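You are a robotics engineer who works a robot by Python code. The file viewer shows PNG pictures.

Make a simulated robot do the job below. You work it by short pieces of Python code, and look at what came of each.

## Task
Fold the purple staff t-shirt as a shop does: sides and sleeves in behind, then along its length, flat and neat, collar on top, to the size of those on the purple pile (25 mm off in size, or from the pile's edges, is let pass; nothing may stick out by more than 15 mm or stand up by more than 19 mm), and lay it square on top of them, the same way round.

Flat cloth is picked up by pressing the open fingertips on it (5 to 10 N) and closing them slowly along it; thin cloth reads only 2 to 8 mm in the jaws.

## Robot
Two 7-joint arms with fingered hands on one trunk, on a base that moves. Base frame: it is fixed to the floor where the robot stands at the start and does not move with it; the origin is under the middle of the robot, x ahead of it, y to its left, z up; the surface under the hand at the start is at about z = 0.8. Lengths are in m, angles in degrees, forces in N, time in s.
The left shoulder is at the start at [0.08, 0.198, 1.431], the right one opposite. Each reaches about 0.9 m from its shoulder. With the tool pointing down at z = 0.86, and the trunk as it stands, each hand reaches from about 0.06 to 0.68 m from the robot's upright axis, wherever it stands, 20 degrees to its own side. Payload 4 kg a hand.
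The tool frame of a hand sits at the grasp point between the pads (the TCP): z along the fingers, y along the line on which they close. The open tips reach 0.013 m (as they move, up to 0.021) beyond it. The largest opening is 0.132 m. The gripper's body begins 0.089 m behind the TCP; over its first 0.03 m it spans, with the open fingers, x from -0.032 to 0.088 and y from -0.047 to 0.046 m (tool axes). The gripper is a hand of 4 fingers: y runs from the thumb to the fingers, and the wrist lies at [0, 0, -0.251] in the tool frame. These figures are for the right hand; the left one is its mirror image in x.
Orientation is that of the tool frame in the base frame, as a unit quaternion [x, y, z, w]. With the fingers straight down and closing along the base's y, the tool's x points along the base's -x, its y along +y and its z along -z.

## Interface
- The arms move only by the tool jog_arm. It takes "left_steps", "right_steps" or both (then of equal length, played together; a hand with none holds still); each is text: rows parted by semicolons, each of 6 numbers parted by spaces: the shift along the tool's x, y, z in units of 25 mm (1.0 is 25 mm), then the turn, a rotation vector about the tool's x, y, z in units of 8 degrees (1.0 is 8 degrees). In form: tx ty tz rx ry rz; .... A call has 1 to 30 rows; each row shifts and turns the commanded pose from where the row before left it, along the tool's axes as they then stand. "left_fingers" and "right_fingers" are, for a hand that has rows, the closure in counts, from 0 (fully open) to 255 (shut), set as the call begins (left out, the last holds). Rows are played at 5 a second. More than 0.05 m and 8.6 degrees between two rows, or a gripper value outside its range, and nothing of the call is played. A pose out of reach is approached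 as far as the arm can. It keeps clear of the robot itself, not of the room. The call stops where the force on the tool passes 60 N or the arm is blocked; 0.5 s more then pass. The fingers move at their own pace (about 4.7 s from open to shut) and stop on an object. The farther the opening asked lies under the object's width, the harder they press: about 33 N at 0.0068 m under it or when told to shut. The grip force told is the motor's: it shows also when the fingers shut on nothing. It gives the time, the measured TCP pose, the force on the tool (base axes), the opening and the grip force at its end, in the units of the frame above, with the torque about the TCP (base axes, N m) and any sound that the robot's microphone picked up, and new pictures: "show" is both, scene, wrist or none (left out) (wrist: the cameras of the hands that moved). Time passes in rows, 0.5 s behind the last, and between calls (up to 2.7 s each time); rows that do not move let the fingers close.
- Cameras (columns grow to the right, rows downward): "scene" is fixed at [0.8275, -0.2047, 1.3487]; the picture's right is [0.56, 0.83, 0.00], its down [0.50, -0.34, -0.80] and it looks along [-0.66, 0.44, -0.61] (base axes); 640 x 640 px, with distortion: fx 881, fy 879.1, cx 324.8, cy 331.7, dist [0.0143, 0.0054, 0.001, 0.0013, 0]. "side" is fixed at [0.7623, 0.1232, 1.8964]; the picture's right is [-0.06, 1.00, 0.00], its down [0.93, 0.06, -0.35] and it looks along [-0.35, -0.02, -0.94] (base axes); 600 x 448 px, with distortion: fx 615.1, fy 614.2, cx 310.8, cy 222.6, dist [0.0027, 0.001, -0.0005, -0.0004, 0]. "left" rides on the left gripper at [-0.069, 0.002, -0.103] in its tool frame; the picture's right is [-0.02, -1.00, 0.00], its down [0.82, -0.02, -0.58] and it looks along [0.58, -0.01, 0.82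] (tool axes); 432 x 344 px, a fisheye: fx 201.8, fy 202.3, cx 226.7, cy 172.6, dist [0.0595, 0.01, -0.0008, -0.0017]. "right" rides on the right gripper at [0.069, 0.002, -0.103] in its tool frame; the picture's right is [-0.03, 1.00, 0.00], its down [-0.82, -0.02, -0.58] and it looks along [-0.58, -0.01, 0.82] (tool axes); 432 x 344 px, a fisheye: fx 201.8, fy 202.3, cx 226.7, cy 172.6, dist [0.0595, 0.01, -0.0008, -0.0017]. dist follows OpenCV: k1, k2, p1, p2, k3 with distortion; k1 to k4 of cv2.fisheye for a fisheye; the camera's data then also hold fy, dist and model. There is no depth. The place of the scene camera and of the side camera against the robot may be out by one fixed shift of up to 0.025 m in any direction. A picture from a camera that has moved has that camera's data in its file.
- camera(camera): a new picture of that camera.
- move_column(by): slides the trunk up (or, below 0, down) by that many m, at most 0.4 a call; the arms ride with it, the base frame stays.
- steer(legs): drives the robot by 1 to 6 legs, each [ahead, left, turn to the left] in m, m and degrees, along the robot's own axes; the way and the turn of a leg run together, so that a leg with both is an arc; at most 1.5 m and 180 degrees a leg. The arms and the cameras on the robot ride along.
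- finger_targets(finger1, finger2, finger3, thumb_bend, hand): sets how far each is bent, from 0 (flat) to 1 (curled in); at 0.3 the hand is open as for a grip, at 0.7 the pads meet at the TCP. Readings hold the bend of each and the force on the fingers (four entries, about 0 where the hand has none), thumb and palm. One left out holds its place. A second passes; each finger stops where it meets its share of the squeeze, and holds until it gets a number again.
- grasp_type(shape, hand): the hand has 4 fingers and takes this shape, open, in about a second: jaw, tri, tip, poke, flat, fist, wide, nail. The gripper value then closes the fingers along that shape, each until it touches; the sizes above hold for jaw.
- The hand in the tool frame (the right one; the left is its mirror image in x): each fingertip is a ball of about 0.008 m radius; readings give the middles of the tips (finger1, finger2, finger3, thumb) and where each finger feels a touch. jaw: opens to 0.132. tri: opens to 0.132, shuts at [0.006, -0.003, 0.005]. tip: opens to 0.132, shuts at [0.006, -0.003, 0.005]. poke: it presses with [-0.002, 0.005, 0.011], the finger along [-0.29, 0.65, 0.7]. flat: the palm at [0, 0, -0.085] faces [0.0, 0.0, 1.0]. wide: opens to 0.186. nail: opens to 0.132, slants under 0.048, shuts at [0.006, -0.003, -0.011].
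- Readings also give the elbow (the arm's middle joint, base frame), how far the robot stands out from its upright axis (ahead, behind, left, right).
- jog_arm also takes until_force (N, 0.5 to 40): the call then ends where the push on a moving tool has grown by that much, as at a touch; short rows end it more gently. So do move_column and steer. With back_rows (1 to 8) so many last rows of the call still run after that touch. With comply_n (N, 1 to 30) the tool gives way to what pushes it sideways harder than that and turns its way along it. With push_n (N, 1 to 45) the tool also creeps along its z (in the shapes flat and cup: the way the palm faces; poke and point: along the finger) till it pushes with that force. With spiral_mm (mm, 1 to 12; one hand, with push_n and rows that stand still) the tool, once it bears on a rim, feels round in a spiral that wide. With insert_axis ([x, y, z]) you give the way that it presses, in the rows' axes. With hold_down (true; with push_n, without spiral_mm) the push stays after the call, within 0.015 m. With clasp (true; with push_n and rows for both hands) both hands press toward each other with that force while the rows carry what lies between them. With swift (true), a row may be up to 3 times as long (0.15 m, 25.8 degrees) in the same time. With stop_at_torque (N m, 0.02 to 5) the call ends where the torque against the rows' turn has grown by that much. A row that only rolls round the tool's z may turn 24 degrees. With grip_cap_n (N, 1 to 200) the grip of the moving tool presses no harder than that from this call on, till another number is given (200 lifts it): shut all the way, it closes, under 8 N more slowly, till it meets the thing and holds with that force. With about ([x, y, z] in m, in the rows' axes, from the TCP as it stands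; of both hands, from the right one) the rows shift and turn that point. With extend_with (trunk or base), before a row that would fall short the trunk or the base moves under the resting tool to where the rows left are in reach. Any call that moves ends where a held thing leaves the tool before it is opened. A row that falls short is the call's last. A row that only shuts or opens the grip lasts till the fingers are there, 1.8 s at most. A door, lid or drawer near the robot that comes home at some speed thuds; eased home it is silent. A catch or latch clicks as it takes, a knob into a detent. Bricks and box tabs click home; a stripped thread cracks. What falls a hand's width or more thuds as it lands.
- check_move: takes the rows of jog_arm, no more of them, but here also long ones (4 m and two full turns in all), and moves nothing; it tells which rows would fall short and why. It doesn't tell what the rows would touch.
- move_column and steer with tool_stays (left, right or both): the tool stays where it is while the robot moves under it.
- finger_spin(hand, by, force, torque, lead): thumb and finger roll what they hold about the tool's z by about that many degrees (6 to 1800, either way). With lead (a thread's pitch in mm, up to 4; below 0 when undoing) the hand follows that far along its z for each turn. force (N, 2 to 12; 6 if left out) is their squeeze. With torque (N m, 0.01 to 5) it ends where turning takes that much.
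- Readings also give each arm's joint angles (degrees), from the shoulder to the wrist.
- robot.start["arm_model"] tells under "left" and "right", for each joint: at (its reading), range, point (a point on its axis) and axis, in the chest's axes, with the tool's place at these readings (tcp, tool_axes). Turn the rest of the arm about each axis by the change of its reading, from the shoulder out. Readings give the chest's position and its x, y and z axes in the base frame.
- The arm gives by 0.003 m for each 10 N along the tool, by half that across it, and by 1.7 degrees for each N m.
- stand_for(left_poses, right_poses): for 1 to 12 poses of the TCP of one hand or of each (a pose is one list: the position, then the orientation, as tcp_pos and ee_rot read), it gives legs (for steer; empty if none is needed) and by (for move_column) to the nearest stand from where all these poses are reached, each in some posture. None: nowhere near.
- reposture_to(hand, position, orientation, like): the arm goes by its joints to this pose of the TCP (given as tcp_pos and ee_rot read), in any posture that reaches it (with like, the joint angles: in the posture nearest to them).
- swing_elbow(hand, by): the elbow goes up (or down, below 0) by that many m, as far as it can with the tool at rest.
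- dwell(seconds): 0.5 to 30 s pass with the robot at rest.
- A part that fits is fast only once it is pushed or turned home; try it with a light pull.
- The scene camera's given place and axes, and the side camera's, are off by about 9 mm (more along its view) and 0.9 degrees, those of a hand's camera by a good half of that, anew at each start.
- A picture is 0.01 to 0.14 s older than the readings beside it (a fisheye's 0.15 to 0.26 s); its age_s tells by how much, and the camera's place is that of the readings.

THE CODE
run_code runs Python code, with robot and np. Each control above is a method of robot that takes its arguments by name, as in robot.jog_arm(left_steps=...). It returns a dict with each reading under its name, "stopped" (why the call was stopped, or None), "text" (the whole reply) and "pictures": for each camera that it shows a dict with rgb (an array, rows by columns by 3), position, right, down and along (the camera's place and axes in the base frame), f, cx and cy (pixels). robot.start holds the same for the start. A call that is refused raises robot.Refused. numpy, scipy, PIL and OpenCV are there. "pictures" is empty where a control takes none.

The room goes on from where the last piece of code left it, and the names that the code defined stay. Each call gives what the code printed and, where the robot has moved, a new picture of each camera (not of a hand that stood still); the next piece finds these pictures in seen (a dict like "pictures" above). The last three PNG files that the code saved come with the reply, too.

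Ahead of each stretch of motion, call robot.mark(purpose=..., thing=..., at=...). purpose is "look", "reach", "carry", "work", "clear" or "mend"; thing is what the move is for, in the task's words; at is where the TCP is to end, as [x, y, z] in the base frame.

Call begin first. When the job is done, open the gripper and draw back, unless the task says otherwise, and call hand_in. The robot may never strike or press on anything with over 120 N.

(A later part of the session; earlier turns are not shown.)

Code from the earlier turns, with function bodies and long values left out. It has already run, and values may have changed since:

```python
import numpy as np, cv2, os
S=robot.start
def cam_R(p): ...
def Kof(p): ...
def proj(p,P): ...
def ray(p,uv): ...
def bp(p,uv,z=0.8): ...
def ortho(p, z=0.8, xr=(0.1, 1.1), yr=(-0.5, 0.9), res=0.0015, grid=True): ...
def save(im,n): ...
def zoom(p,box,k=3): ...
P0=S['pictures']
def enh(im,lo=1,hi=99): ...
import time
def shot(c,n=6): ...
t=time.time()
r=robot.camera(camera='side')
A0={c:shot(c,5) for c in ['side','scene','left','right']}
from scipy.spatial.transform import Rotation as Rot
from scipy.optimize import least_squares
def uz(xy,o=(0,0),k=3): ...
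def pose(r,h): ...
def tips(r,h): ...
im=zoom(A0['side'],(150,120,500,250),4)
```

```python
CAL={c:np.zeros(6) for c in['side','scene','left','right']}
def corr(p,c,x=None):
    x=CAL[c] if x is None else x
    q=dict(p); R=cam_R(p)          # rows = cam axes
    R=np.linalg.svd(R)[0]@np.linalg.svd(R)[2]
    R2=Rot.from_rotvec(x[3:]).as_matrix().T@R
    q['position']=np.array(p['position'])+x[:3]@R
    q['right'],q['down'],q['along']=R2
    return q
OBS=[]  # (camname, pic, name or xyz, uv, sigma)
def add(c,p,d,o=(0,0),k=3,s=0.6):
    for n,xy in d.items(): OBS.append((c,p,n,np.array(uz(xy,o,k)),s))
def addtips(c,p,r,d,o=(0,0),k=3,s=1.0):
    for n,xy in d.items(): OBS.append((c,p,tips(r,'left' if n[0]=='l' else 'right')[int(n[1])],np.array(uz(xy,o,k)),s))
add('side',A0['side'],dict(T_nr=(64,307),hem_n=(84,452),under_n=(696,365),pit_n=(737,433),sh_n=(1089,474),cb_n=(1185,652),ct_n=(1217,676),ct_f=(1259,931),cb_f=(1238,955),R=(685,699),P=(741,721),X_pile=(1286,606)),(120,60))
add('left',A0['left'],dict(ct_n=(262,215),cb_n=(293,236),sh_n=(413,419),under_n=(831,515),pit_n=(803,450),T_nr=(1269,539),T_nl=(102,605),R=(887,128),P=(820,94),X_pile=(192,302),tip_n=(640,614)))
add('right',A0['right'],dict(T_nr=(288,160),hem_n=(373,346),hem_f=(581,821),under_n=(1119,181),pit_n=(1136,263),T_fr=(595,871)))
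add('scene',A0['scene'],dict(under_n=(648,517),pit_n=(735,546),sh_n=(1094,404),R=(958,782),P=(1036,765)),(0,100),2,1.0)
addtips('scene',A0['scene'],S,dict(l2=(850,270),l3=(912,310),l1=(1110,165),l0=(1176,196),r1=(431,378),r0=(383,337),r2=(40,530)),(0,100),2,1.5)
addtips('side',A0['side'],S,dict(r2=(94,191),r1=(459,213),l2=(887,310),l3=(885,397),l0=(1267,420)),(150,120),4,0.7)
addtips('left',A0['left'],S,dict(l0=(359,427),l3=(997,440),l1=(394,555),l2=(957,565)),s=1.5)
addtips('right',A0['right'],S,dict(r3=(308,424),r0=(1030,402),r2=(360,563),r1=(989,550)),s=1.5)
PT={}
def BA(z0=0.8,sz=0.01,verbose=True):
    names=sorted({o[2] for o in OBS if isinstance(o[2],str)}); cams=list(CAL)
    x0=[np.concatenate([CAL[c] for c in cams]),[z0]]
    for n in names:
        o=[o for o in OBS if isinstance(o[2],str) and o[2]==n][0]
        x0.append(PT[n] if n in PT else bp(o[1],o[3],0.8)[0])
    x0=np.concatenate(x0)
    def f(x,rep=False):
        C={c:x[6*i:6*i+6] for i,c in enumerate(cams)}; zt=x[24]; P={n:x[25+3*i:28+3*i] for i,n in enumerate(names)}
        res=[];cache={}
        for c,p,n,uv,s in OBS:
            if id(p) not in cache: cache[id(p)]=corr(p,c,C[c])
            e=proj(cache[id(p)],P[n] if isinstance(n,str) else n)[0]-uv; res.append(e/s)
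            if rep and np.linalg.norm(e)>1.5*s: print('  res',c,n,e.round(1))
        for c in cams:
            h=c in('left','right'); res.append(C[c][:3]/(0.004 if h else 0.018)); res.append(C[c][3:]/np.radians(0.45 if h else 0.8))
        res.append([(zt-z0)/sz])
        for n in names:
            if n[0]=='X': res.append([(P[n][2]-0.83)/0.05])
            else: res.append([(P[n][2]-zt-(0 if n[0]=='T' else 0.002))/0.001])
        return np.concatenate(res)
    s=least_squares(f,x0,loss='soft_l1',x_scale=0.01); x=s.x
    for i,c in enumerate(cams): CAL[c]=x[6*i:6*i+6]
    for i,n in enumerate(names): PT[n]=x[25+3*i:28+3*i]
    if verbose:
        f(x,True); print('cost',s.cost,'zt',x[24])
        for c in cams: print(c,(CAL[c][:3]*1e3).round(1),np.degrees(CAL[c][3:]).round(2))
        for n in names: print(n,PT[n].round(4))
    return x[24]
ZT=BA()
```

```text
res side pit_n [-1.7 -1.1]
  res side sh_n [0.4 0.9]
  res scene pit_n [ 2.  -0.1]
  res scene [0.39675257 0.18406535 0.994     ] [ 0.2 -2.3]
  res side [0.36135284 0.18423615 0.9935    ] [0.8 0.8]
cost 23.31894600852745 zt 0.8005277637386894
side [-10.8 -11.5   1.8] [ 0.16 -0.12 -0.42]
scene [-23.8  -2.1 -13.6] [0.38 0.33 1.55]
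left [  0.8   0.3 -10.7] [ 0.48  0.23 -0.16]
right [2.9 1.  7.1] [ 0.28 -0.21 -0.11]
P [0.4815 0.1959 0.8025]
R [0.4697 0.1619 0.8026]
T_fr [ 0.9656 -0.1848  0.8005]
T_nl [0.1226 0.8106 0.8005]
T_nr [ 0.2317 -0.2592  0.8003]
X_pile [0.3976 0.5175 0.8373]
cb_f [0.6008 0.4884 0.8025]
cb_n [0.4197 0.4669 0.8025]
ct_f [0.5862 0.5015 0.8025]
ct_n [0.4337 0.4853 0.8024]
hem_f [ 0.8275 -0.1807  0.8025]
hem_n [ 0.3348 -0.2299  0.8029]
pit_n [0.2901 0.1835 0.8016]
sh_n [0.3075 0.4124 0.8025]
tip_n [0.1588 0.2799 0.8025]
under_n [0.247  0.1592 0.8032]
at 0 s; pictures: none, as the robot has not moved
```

```python
TH=np.radians(5.9); EU=np.array([np.cos(TH),np.sin(TH),0]); EV=np.array([-np.sin(TH),np.cos(TH),0]); EZ=np.array([0,0,1.])
O=np.array([PT['T_nr'][0],PT['T_nr'][1],0])
def W(u,v,z=0.8): return O+u*EU+v*EV+z*EZ
def UV(P): P=np.asarray(P,float)-O; return np.stack([P@EU,P@EV,P@EZ],-1)
for n in PT: print(n,UV(PT[n]).round(3))
print('robot',UV([0,0,0]))
def orthoT(p,z=0.802,ur=(-0.1,0.8),vr=(-0.05,1.12),res=0.001,grid=0.05):
    vs=np.arange(vr[0],vr[1],res); us=np.arange(ur[0],ur[1],res)
    V,U=np.meshgrid(vs,us)
    P=O+U.ravel()[:,None]*EU+V.ravel()[:,None]*EV+z*EZ
    u=proj(p,P).astype(np.float32)
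    im=np.ascontiguousarray(cv2.remap(p['rgb'],u[:,0].reshape(U.shape),u[:,1].reshape(U.shape),cv2.INTER_CUBIC))
    if grid:
        ov=im.copy()
        for v in np.arange(np.ceil(vr[0]/grid-1e-6)*grid,vr[1],grid):
            c=int(round((v-vr[0])/res)); cv2.line(ov,(c,0),(c,im.shape[0]),(0,255,255),1)
        for x in np.arange(np.ceil(ur[0]/grid-1e-6)*grid,ur[1],grid):
            r=int(round((x-ur[0])/res)); cv2.line(ov,(0,r),(im.shape[1],r),(0,255,255),1)
        im=cv2.addWeighted(ov,0.22,im,0.78,0)
        for v in np.arange(np.ceil(vr[0]/grid-1e-6)*grid,vr[1],grid):
            cv2.putText(im,f'{v:.2f}',(int(round((v-vr[0])/res))+2,12),0,0.38,(255,255,0),1)
        for x in np.arange(np.ceil(ur[0]/grid-1e-6)*grid,ur[1],grid):
            cv2.putText(im,f'{x:.2f}',(2,int(round((x-ur[0])/res))-2),0,0.38,(255,255,0),1)
    return im
# arm model
AM=S['arm_model']
def fk(h,q,full=False):
    m=AM[h]; R=np.eye(3); t=np.zeros(3); pts=[]
    for i in range(7):
        a=np.array(m['axis'][i]); a/=np.linalg.norm(a); p=np.array(m['point'][i])
        pts.append(R@p+t)
        Ri=Rot.from_rotvec(a*np.radians(q[i]-m['at'][i])).as_matrix()
        t=R@(p-Ri@p)+t; R=R@Ri
    out=(R@np.array(m['tcp'])+t, R@np.array(m['tool_axes']).T)
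    return out+(np.array(pts),) if full else out
def toolR(yaw,tilt=0,axis=None):
    # fingers down, yaw about vertical from the start pose (table frame); then tilt about a world axis
    R=Rot.from_euler('z',np.degrees(TH)+yaw,degrees=True)*Rot.from_quat([0,1,0,0])
    if tilt: R=Rot.from_rotvec(np.radians(tilt)*(EV if axis is None else axis))*R
    return R
def ik(h,P,R,stand,q0=None):
    # stand=(u,v,heading rel. table,chest z)
    c=W(stand[0],stand[1],stand[3]); Rc=Rot.from_euler('z',np.degrees(TH)+stand[2],degrees=True)
    Pc=Rc.inv().apply(P-c); Rt=(Rc.inv()*R).as_matrix()
    rg=np.array(AM[h]['range']); q0=np.clip(np.array(AM[h]['at'] if q0 is None else q0,float),rg[:,0]+.01,rg[:,1]-.01)
    def f(q):
        p,r=fk(h,q); return np.r_[(p-Pc)*1000,np.degrees(Rot.from_matrix(r@Rt.T).as_rotvec())*3,(q-q0)*0.01]
    s=least_squares(f,q0,bounds=(rg[:,0],rg[:,1]),max_nfev=40)
    e=f(s.x); return s.x,np.linalg.norm(e[:3]),np.linalg.norm(e[3:6])/3
save(orthoT(corr(A0['side'],'side')),'a.png')
# column position
pl=corr(A0['left'],'left'); ps=corr(A0['side'],'side'); pc=corr(A0['scene'],'scene')
def tri(obs):
    A=np.zeros((3,3));b=np.zeros(3)
    for p,uv in obs:
        w=ray(p,uv)[0]; M=np.eye(3)-np.outer(w,w); A+=M;b+=M@np.array(p['position'])
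    return np.linalg.solve(A,b)
for nm,a,b in[('black left edge',(uz((583,200),(120,60))),(130,350)),('outer left edge',uz((663,200),(120,60)),(180,350))]:
    w1=ray(ps,a)[0][:2];w2=ray(pc,b)[0][:2]
    t=np.linalg.solve(np.c_[w1,-w2],pc['position'][:2]-ps['position'][:2]); print(nm,ps['position'][:2]+t[0]*w1)
```

```text
P [0.295 0.427 0.802]
R [0.28  0.394 0.803]
T_fr [ 0.738 -0.001  0.801]
T_nl [1.000e-03 1.075e+00 8.010e-01]
T_nr [0.  0.  0.8]
X_pile [0.245 0.755 0.837]
cb_f [0.444 0.706 0.803]
cb_n [0.262 0.703 0.803]
ct_f [0.431 0.72  0.803]
ct_n [0.277 0.72  0.802]
hem_f [0.601 0.017 0.803]
hem_n [0.106 0.019 0.803]
pit_n [0.104 0.434 0.802]
sh_n [0.144 0.66  0.803]
tip_n [-0.017  0.544  0.803]
under_n [0.058 0.415 0.803]
robot [-0.20379244  0.28163864  0.        ]
black left edge [-0.06185964  0.06620002]
outer left edge [-0.06778259  0.13666756]
at 0 s; pictures: a.png
```

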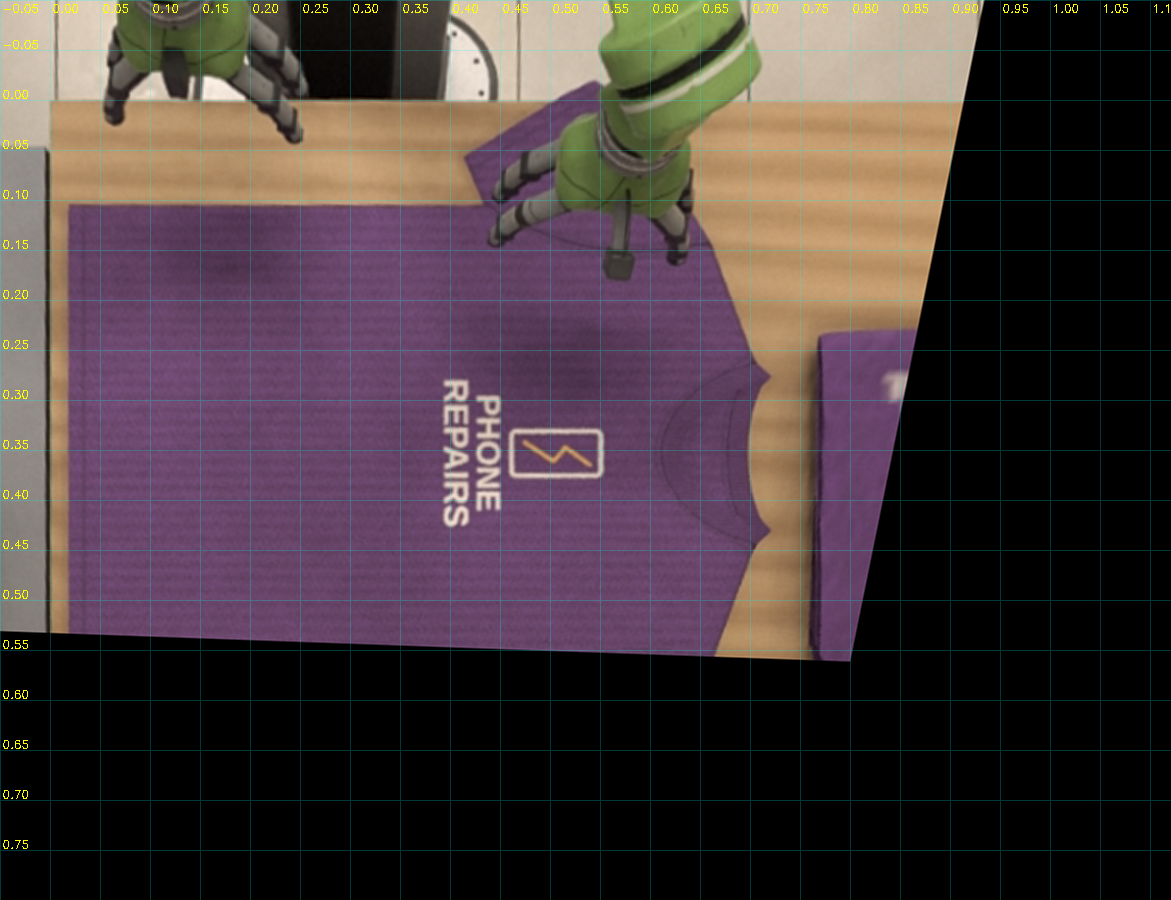

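```python
t=time.time()
stand=(0,0.355,0,1.431)
for tilt in (0,-30,-60):
    print('tilt',tilt, toolR(0,tilt).apply([0,0,1]).round(2))
    for z in (1.36,1.25,1.1,0.95,0.82):
        row=[];q=None
        for x in (0.15,0.2,0.25,0.3,0.35,0.4,0.5,0.6,0.65,0.7):
            q,ep,er=ik('left',W(x,0.665,z),toolR(-90,tilt),stand,q)
            row.append('%4s'%('ok' if ep<2 and er<1 else int(ep)))
        print(z,' '.join(row))
print(time.time()-t)
```

```text
tilt 0 [ 0.  0. -1.]
1.36  116   90   69   62   64   61   76   14    2    3
1.25   85   60   46   47   36   37   45   ok   ok   ok
1.1   11   12   11   ok    2   ok   ok   ok   ok   ok
0.95   ok   ok   ok   ok   ok   ok   ok   ok   ok    8
0.82   ok   ok   ok   ok   ok   ok   ok   ok   15   36
tilt -30 [ 0.5   0.05 -0.87]
1.36  109   76   45   29   27   24   15   ok   ok   ok
1.25   83   51   20    9    2   ok   ok   ok   ok   ok
1.1   16   ok   ok   ok   ok   ok   ok   ok   ok   ok
0.95    7   ok   ok   ok   ok   ok   ok   ok   ok   ok
0.82    7   ok   ok   ok   ok   ok   ok   ok   ok   ok
tilt -60 [ 0.86  0.09 -0.5 ]
1.36  119   72   25   ok   ok   ok   ok   ok   ok   ok
1.25   94   60   18   ok   ok   ok   ok   ok   ok   ok
1.1   62   33    6   ok   ok   ok   ok   ok   ok   ok
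0.95   49   30    6   ok   ok   ok   ok   ok   ok   ok
0.82   ok   ok   ok   ok   11   45  128  219  265  312
3.33699631690979
at 0 s; pictures: none, as the robot has not moved
```

```python
LAST=dict(S)
def upd(r,show=True):
    global LAST
    LAST={**LAST,**{k:v for k,v in r.items() if k!='pictures'}}
    if show: status(r)
    return r
def status(r=None):
    r=LAST
    print('t',r['clock'],'stopped',r['stopped'])
    for h in('left','right'):
        p,R=pose(r,h)
        print(' ',h,'uvz',UV(p).round(4),'F',r[h+'_force'],'w',r[h+'_grip_width'],'gf',r[h+'_grasp_force'],'ff',r[h+'_finger forces'],'q',np.round(r[h+'_joint angles']).astype(int).tolist())
    b=r['robot x, y, heading']; print('  base',UV([b[0],b[1],0])[:2].round(3),round(b[2]-np.degrees(TH),1),'chest z',r['chest position'][2])
def leg_to(u,v,hd=0):
    b=LAST['robot x, y, heading']; d=W(u,v,0)[:2]-np.array(b[:2]); dt=np.radians(np.degrees(TH)+hd-b[2]); a=np.radians(b[2])+dt/2
    k=1 if abs(dt)<1e-6 else (dt/2)/np.sin(dt/2)
    return [float(k*(d[0]*np.cos(a)+d[1]*np.sin(a))),float(k*(-d[0]*np.sin(a)+d[1]*np.cos(a))),float(np.degrees(dt))]
def rows(poses,start):
    p,R=start; out=[]
    for p2,R2 in poses:
        d=R.inv().apply(np.asarray(p2)-p)/0.025; w=np.degrees((R.inv()*R2).as_rotvec())/8
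        out.append(' '.join('%.4f'%x for x in np.r_[d,w])); p,R=np.asarray(p2),R2
    return '; '.join(out)
from scipy.spatial.transform import Slerp
from scipy.interpolate import PchipInterpolator, CubicSpline
def ease(n,a=0.25):
    # trapezoid speed profile, n steps
    t=(np.arange(n)+.5)/n; v=np.minimum(1,np.minimum(t,1-t)/a+0.15); s=np.cumsum(v); return s/s[-1]
def path(keys,n,a=0.25,ts=None):
    P=np.array([k[0] for k in keys]); 
    if ts is None:
        d=np.r_[0,np.cumsum(np.linalg.norm(np.diff(P,axis=0),axis=1)+1e-4)]; ts=d/d[-1]
    f=PchipInterpolator(ts,P); sl=Slerp(ts,Rot.concatenate([k[1] for k in keys]))
    return [(f(s),sl(min(s,1.0))) for s in ease(n,a)]
def maxstep(poses,start):
    L=[start]+poses
    return max(np.linalg.norm(b[0]-a[0]) for a,b in zip(L,L[1:])),max(np.degrees((a[1].inv()*b[1]).magnitude()) for a,b in zip(L,L[1:]))
robot.mark(purpose='reach',thing='purple staff t-shirt',at=W(0.215,0.645,0.8).tolist())
print(leg_to(-0.33,0.35))
r=upd(robot.steer(legs=[leg_to(-0.33,0.35)]))
print(r['text'])
```

```text
[-0.12878250385384565, 0.0643645304557438, 5.9]
t 2.6 stopped None
  left uvz [0.0494 0.6111 0.9993] F [0.4, 1.0, -0.9] w 0.132 gf 0.1 ff [0.0, 0.1, 0.1, 0.0, 0.1, 0.0] q [11, -38, 68, 84, 60, -148, 139]
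  right uvz [-0.0191  0.2863  0.9993] F [1.3, 0.3, 0.8] w 0.132 gf 0.1 ff [0.0, 0.0, 0.0, 0.1, 0.1, 0.0] q [-30, -48, 69, 91, 122, 146, 61]
  base [-0.327  0.353] 0.0 chest z 1.4269
clock: 2.6
left_tcp_pos: [0.218, 0.3537, 0.9993]
left_ee_rot: [-0.051, 0.999, -0.001, 0.0]
left_force: [0.4, 1.0, -0.9]
left_wrist_torque: [0.04, 0.15, -0.05]
left_grip_width: 0.132
left_grasp_force: 0.1
left_shape: jaw
left_bend: [0.3, 0.3, 0.3, 0.3]
left_finger forces: [0.0, 0.1, 0.1, 0.0, 0.1, 0.0]
left_fingertips: [[-0.0171, 0.0745, 0.0056], [0.0178, 0.0734, 0.0054], [0.018, -0.0736, 0.0054], [-0.0174, -0.0737, 0.0049]]
left_joint angles: [11.4, -38.3, 67.5, 83.5, 60.3, -148.1, 138.7]
left_elbow: [-0.063, 0.265, 1.166]
right_tcp_pos: [0.1832, 0.0236, 0.9993]
right_ee_rot: [-0.052, 0.999, -0.001, 0.0]
right_force: [1.3, 0.3, 0.8]
right_wrist_torque: [-0.12, 0.22, 0.07]
right_grip_width: 0.132
right_grasp_force: 0.1
right_shape: jaw
right_bend: [0.3, 0.3, 0.3, 0.3]
right_finger forces: [0.0, 0.0, 0.0, 0.1, 0.1, 0.0]
right_fingertips: [[0.0181, 0.0742, 0.0048], [-0.0179, 0.074, 0.0047], [-0.0183, -0.0742, 0.0057], [0.0178, -0.0741, 0.005]]
right_joint angles: [-29.6, -48.4, 69.3, 90.7, 121.5, 145.8, 61.1]
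right_elbow: [-0.057, -0.149, 1.171]
trunk travel left (down, up): [-0.836, 0.004]
robot x, y, heading: [-0.1295, 0.0579, 5.9]
stands out: [0.47, 0.28, 0.34, 0.34]
chest position: [-0.1325, 0.0587, 1.4269]
chest axes: [[0.9947, 0.103, 0.0008], [-0.103, 0.9947, -0.001], [-0.0009, 0.0009, 1.0]]
at 3 s; pictures: scene, right, left, side
```

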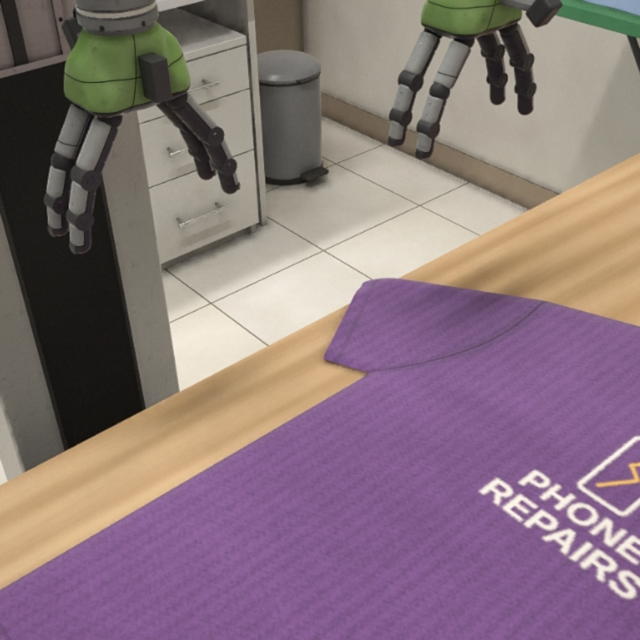

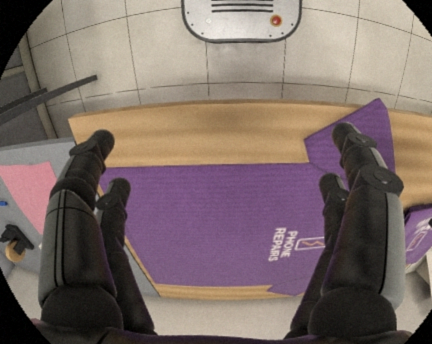

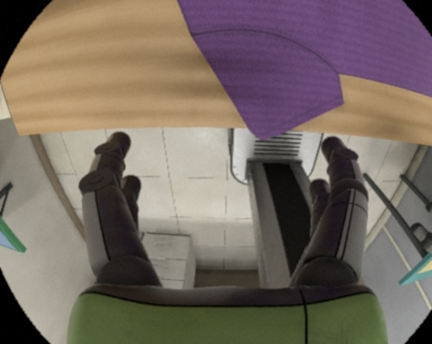

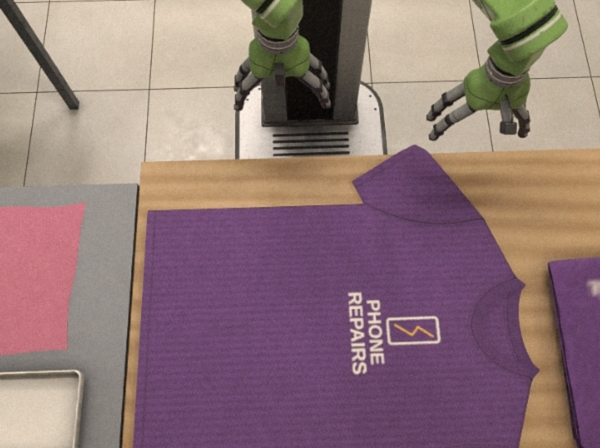

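```python
S1=dict(LAST)
A1={c:shot(c,4) for c in ['side','scene','left','right']}
print(A1['left']['position'],seen['left']['position'])
def overlay(p,c,box,k,r=None,pts=True):
    im=zoom(p,box,k); q=corr(p,c)
    def dot(P,n,col):
        u=proj(q,P)[0]; x,y=int((u[0]-box[0]+.5)*k),int((u[1]-box[1]+.5)*k)
        if abs(x)<5000 and abs(y)<5000: cv2.circle(im,(x,y),2,col,-1); cv2.putText(im,n,(x+5,y-5),0,.45,(255,255,0),1)
    if pts:
        for n in PT: dot(PT[n],n,(0,255,0))
    if r is not None:
        for h in('left','right'):
            for i,P in enumerate(tips(r,h)): dot(P,h[0]+str(i),(255,0,0))
    return im
save(overlay(A1['right'],'right',(0,0,432,344),3,S1),'a.png')
save(overlay(A1['left'],'left',(0,0,432,344),3,S1),'b.png')
save(overlay(A1['side'],'side',(200,40,560,240),4,S1),'c.png')
```

```text
[0.2868 0.3634 1.1019] [0.2868 0.3634 1.1019]
at 3 s; pictures: a.png, b.png, c.png
```

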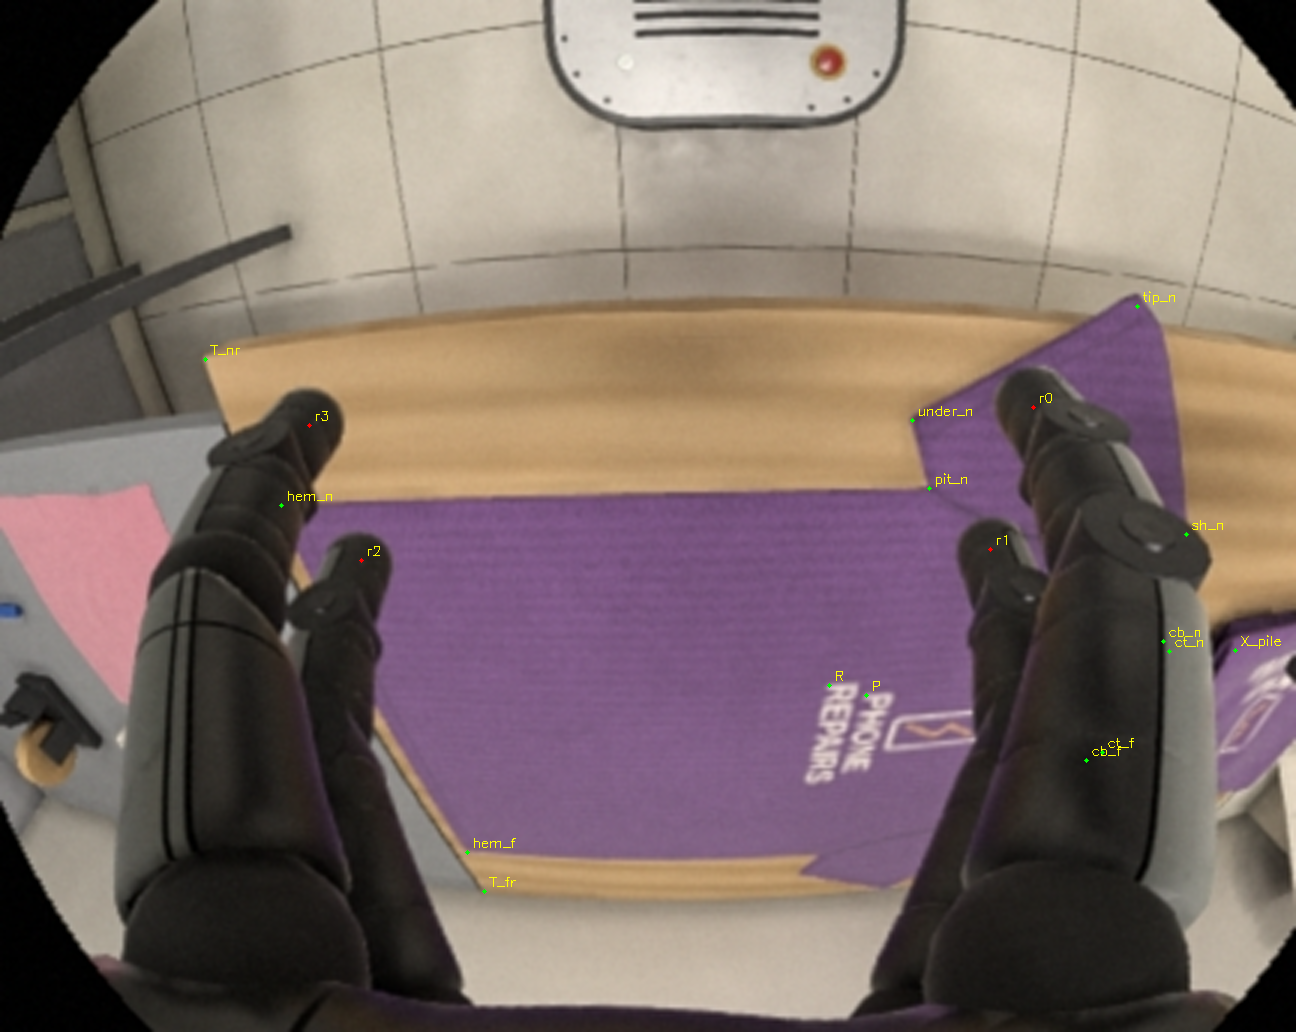

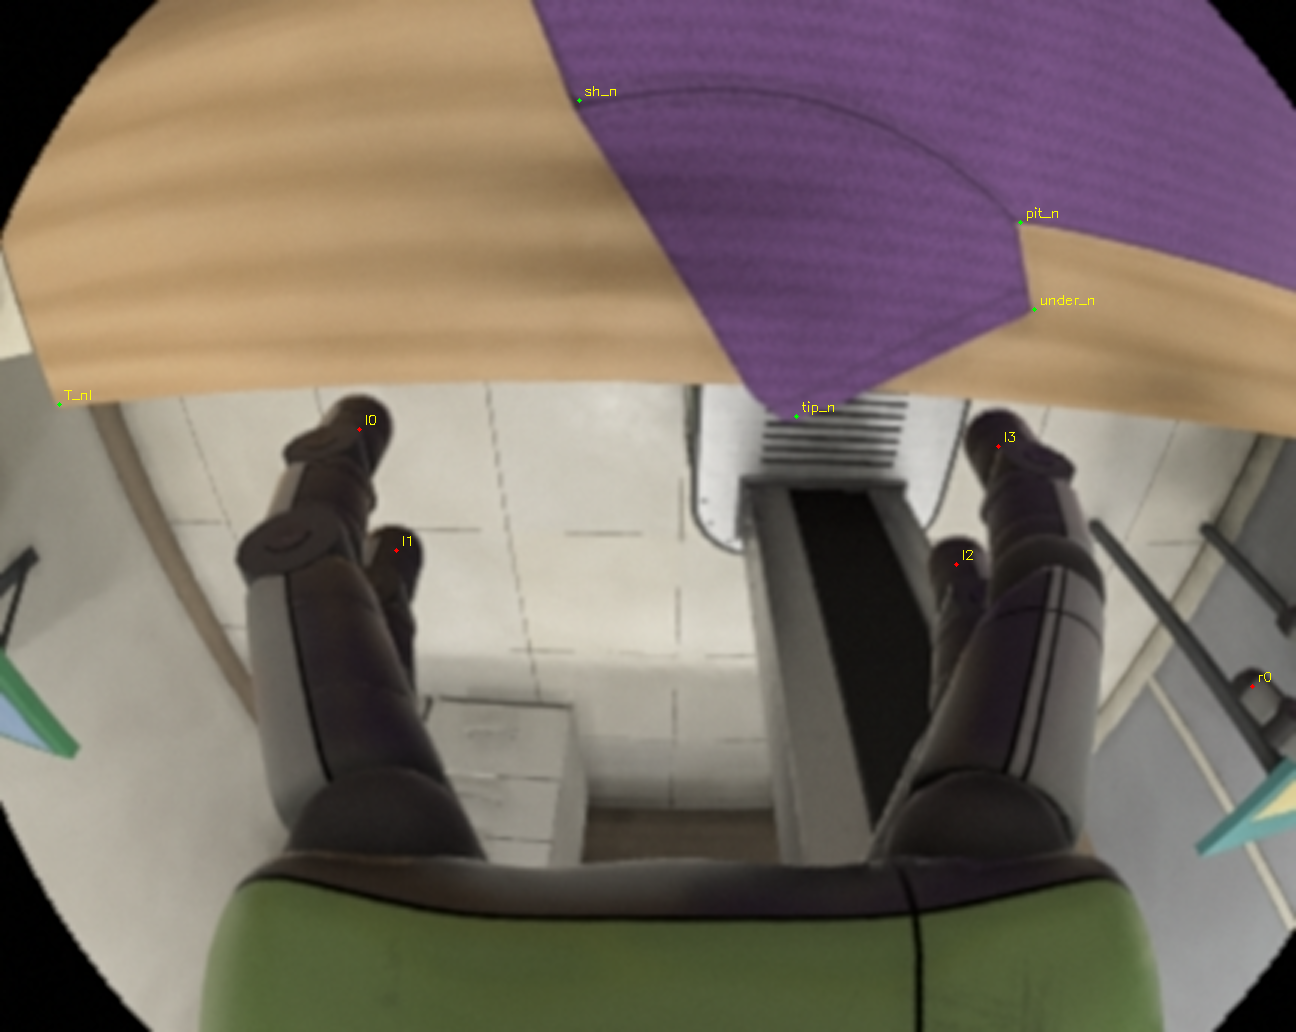

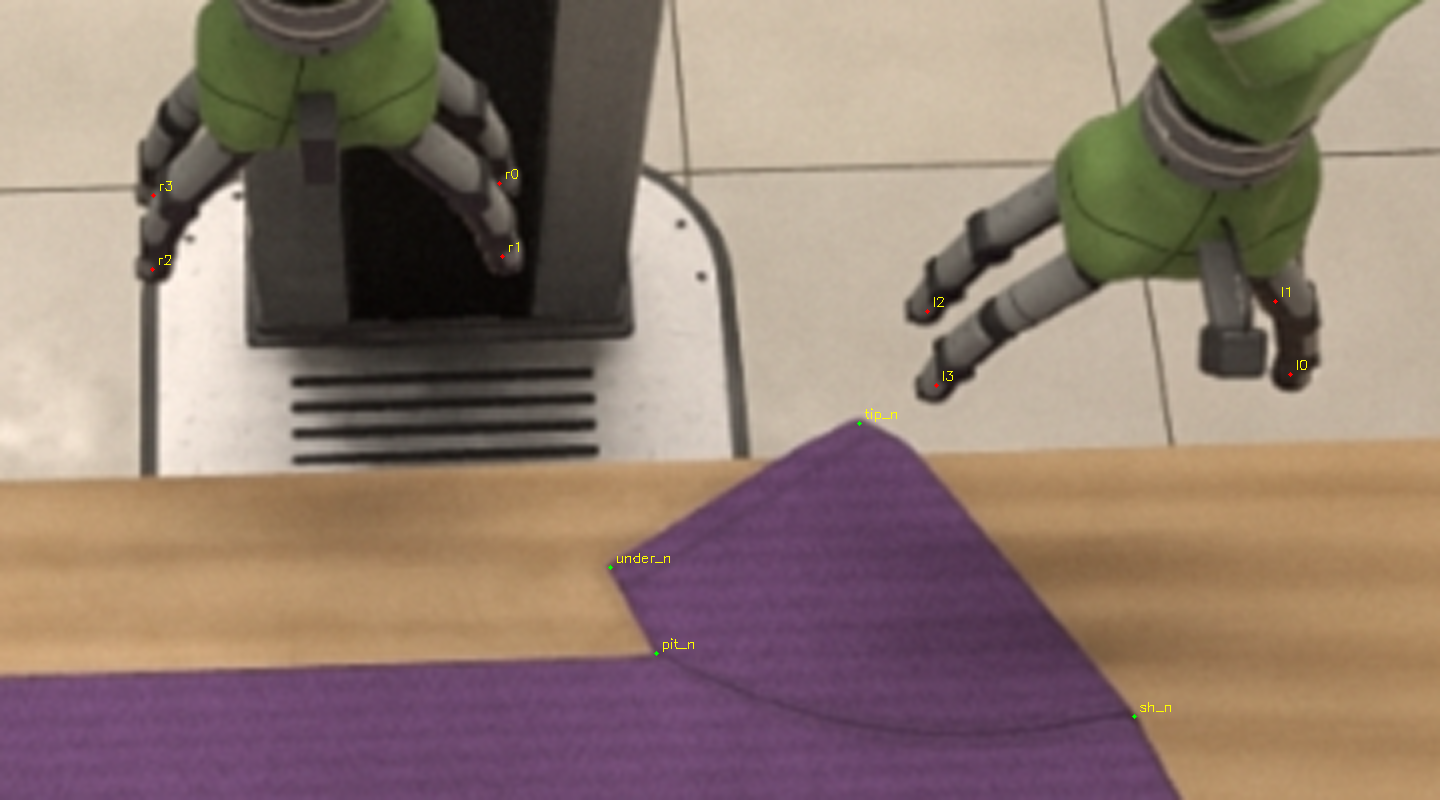

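```python
def go(L=None,R=None,lf=None,rf=None,check=False,**kw):
    a={}
    if L is not None: a['left_steps']=rows(L,pose(LAST,'left'))
    if R is not None: a['right_steps']=rows(R,pose(LAST,'right'))
    if check:
        return robot.check_move(**a)['text']
    if lf is not None: a['left_fingers']=int(lf)
    if rf is not None: a['right_fingers']=int(rf)
    return upd(robot.jog_arm(**a,**kw))
def cnt(w): return int(round(255*(1-w/0.132)))
l0,r0=pose(LAST,'left'),pose(LAST,'right')
L=path([l0,(W(0.215,0.645,0.95),toolR(-90))],14,0.2); R=path([r0,(W(0.215,0.048,0.95),toolR(90))],14,0.2)
print(maxstep(L,l0),maxstep(R,r0)); c=go(L,R,check=True); print(c)
```

```text
(np.float64(0.014638098940879148), np.float64(7.477613047107397)) (np.float64(0.028073301963619117), np.float64(7.477256155309252))
every row is in reach
left fingertips at the last pose, as now bent (base frame): [[0.455, 0.393, 0.945], [0.452, 0.429, 0.945], [0.305, 0.414, 0.945], [0.308, 0.378, 0.945]]
right fingertips at the last pose, as now bent (base frame): [[0.37, -0.216, 0.945], [0.366, -0.18, 0.945], [0.513, -0.165, 0.945], [0.517, -0.201, 0.945]]
at 3 s; pictures: scene, side
```

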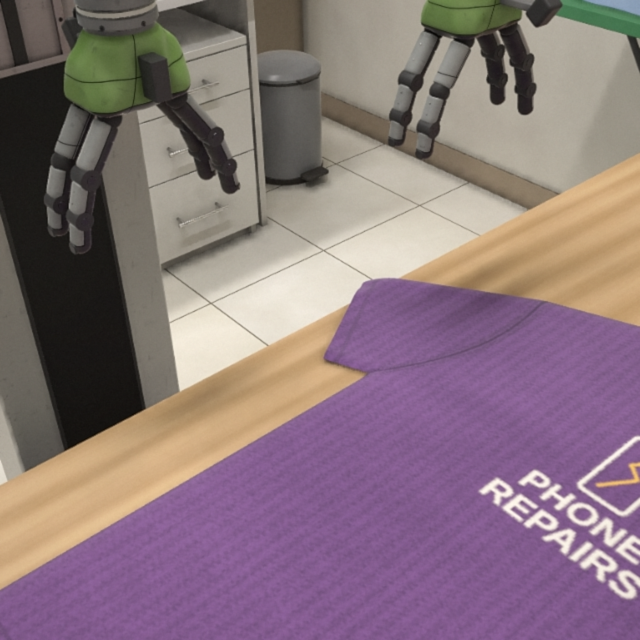

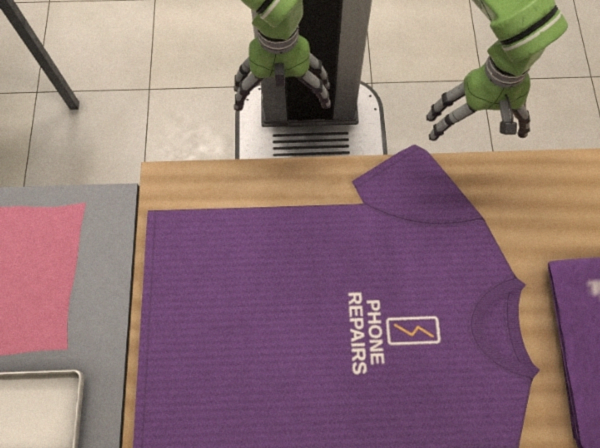

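```python
t=time.time()
r=go(L,R,lf=cnt(0.05),rf=cnt(0.05)); print(time.time()-t)
S2=dict(LAST); print(S2['left_fingertips'],S2['right_fingertips'],S2['left_bend'])
A2={c:shot(c,5) for c in ['side','scene','left','right']}
save(overlay(A2['left'],'left',(0,0,432,344),3,S2),'a.png')
save(orthoT(corr(A2['left'],'left'),z=0.837,ur=(0.15,0.75),vr=(0.65,1.15),res=0.0006),'b.png')
save(overlay(A2['right'],'right',(0,0,432,344),3,S2),'c.png')
```

```text
t 6.5 stopped None
  left uvz [0.2163 0.6434 0.9506] F [-0.4, 0.7, -1.0] w 0.0501 gf 0.1 ff [0.0, 0.0, 0.1, 0.0, 0.0, 0.0] q [11, 10, 32, 63, 49, -133, 37]
  right uvz [0.216  0.0466 0.9493] F [1.7, 1.1, -0.5] w 0.0494 gf 0.1 ff [0.0, 0.1, 0.0, 0.0, 0.0, 0.0] q [13, 0, 62, 33, 141, 116, -52]
  base [-0.326  0.352] 0.0 chest z 1.4262
2.7056233882904053
[[-0.0179, 0.033, 0.0052], [0.0178, 0.0336, 0.0054], [0.019, -0.0325, 0.0048], [-0.0178, -0.0329, 0.005]] [[0.0181, 0.0332, 0.0053], [-0.0183, 0.0328, 0.0054], [-0.0189, -0.0332, 0.0057], [0.018, -0.0332, 0.0046]] [0.55, 0.55, 0.55, 0.55]
at 7 s; pictures: scene, right, left, side, a.png, b.png, c.png
```

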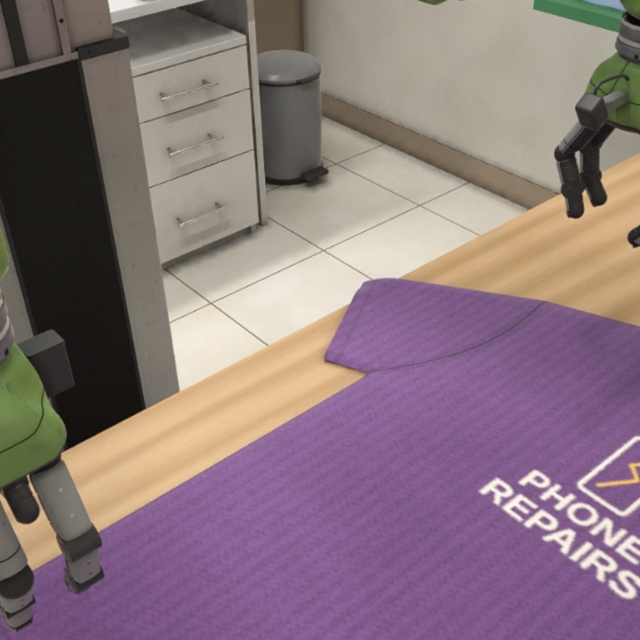

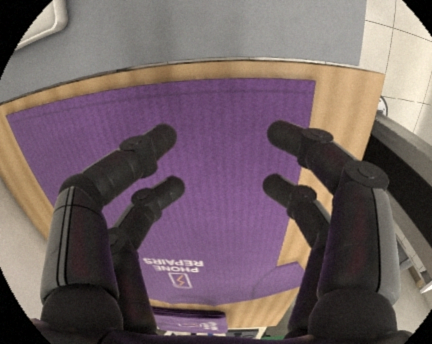

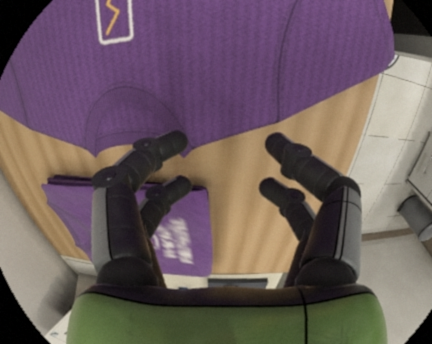

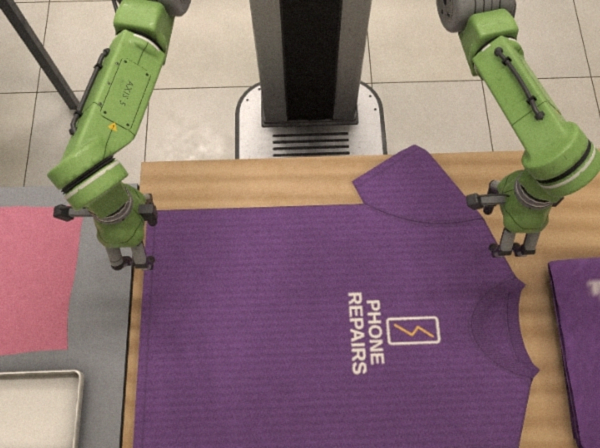

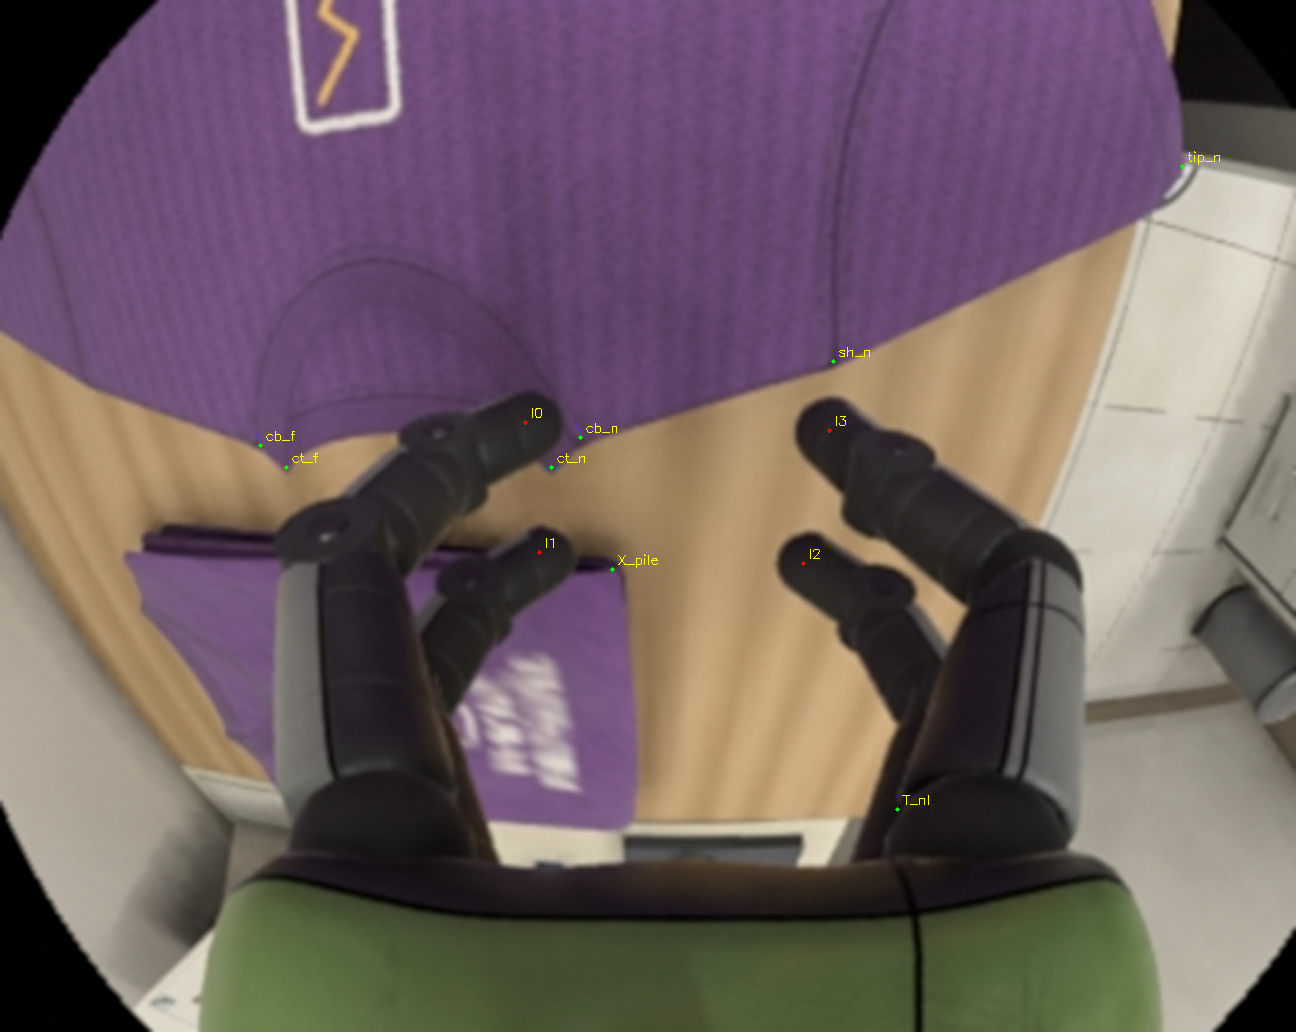

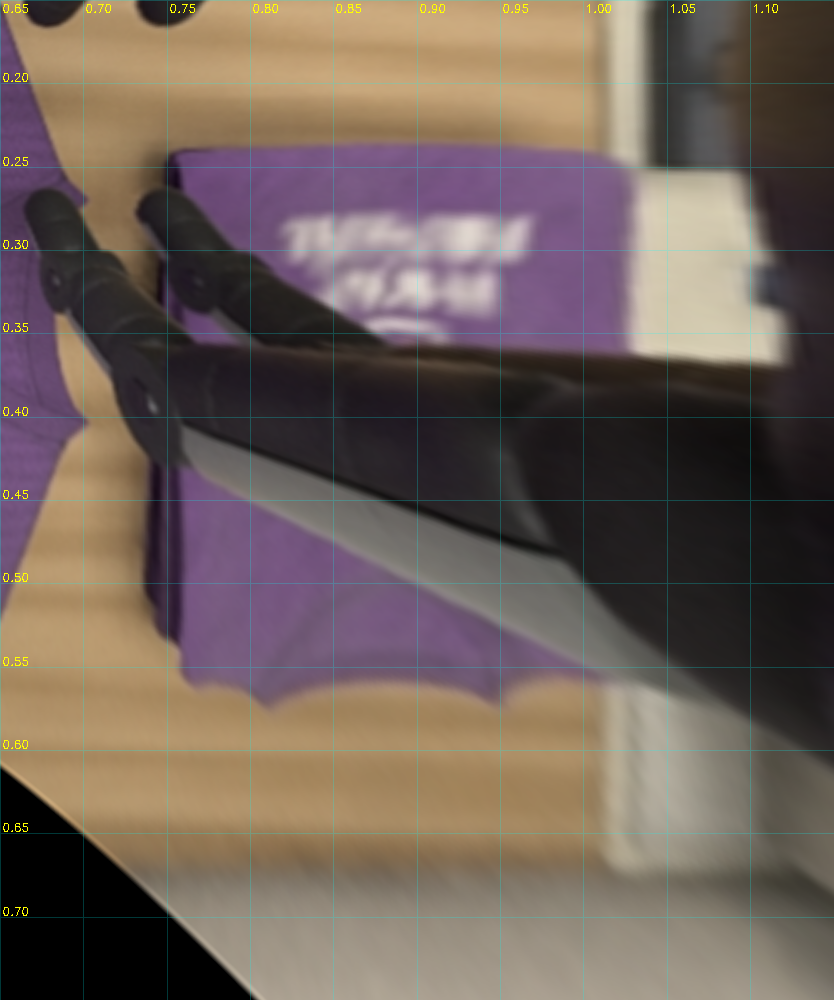

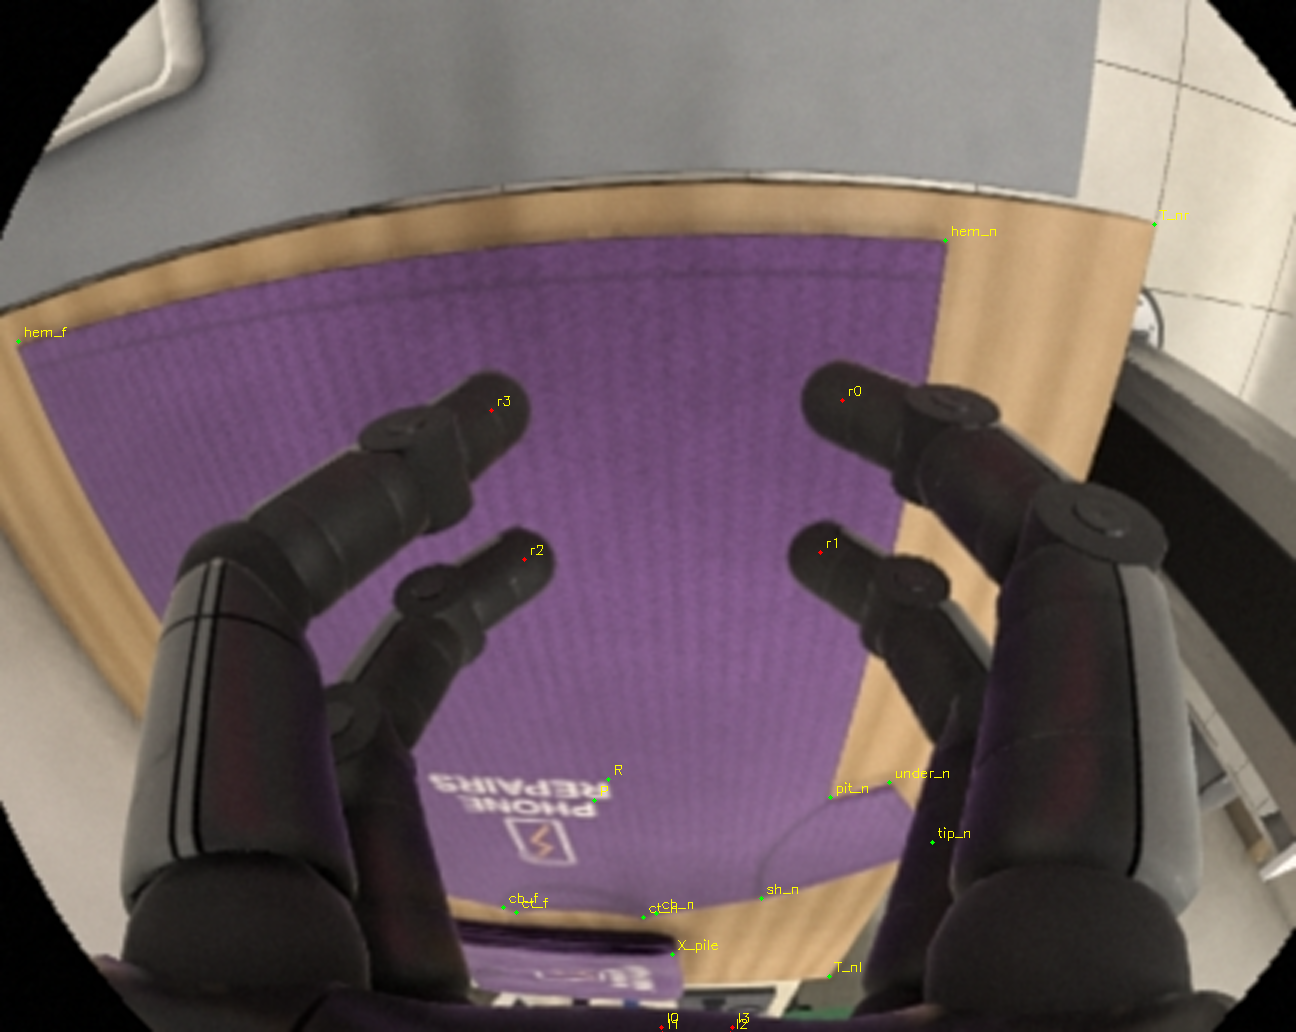

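```python
save(zoom(A2['left'],(30,160,230,290),7),'a.png')
save(np.vstack([zoom(A2['right'],(140,290,240,344),10),zoom(A1['right'],(332,190,432,280),10)]),'b.png')
save(np.hstack([zoom(A2['side'],(520,240,600,448),5),zoom(A0['left'],(0,0,90,130),8)]),'c.png')
```

```text
at 7 s; pictures: a.png, b.png, c.png
```

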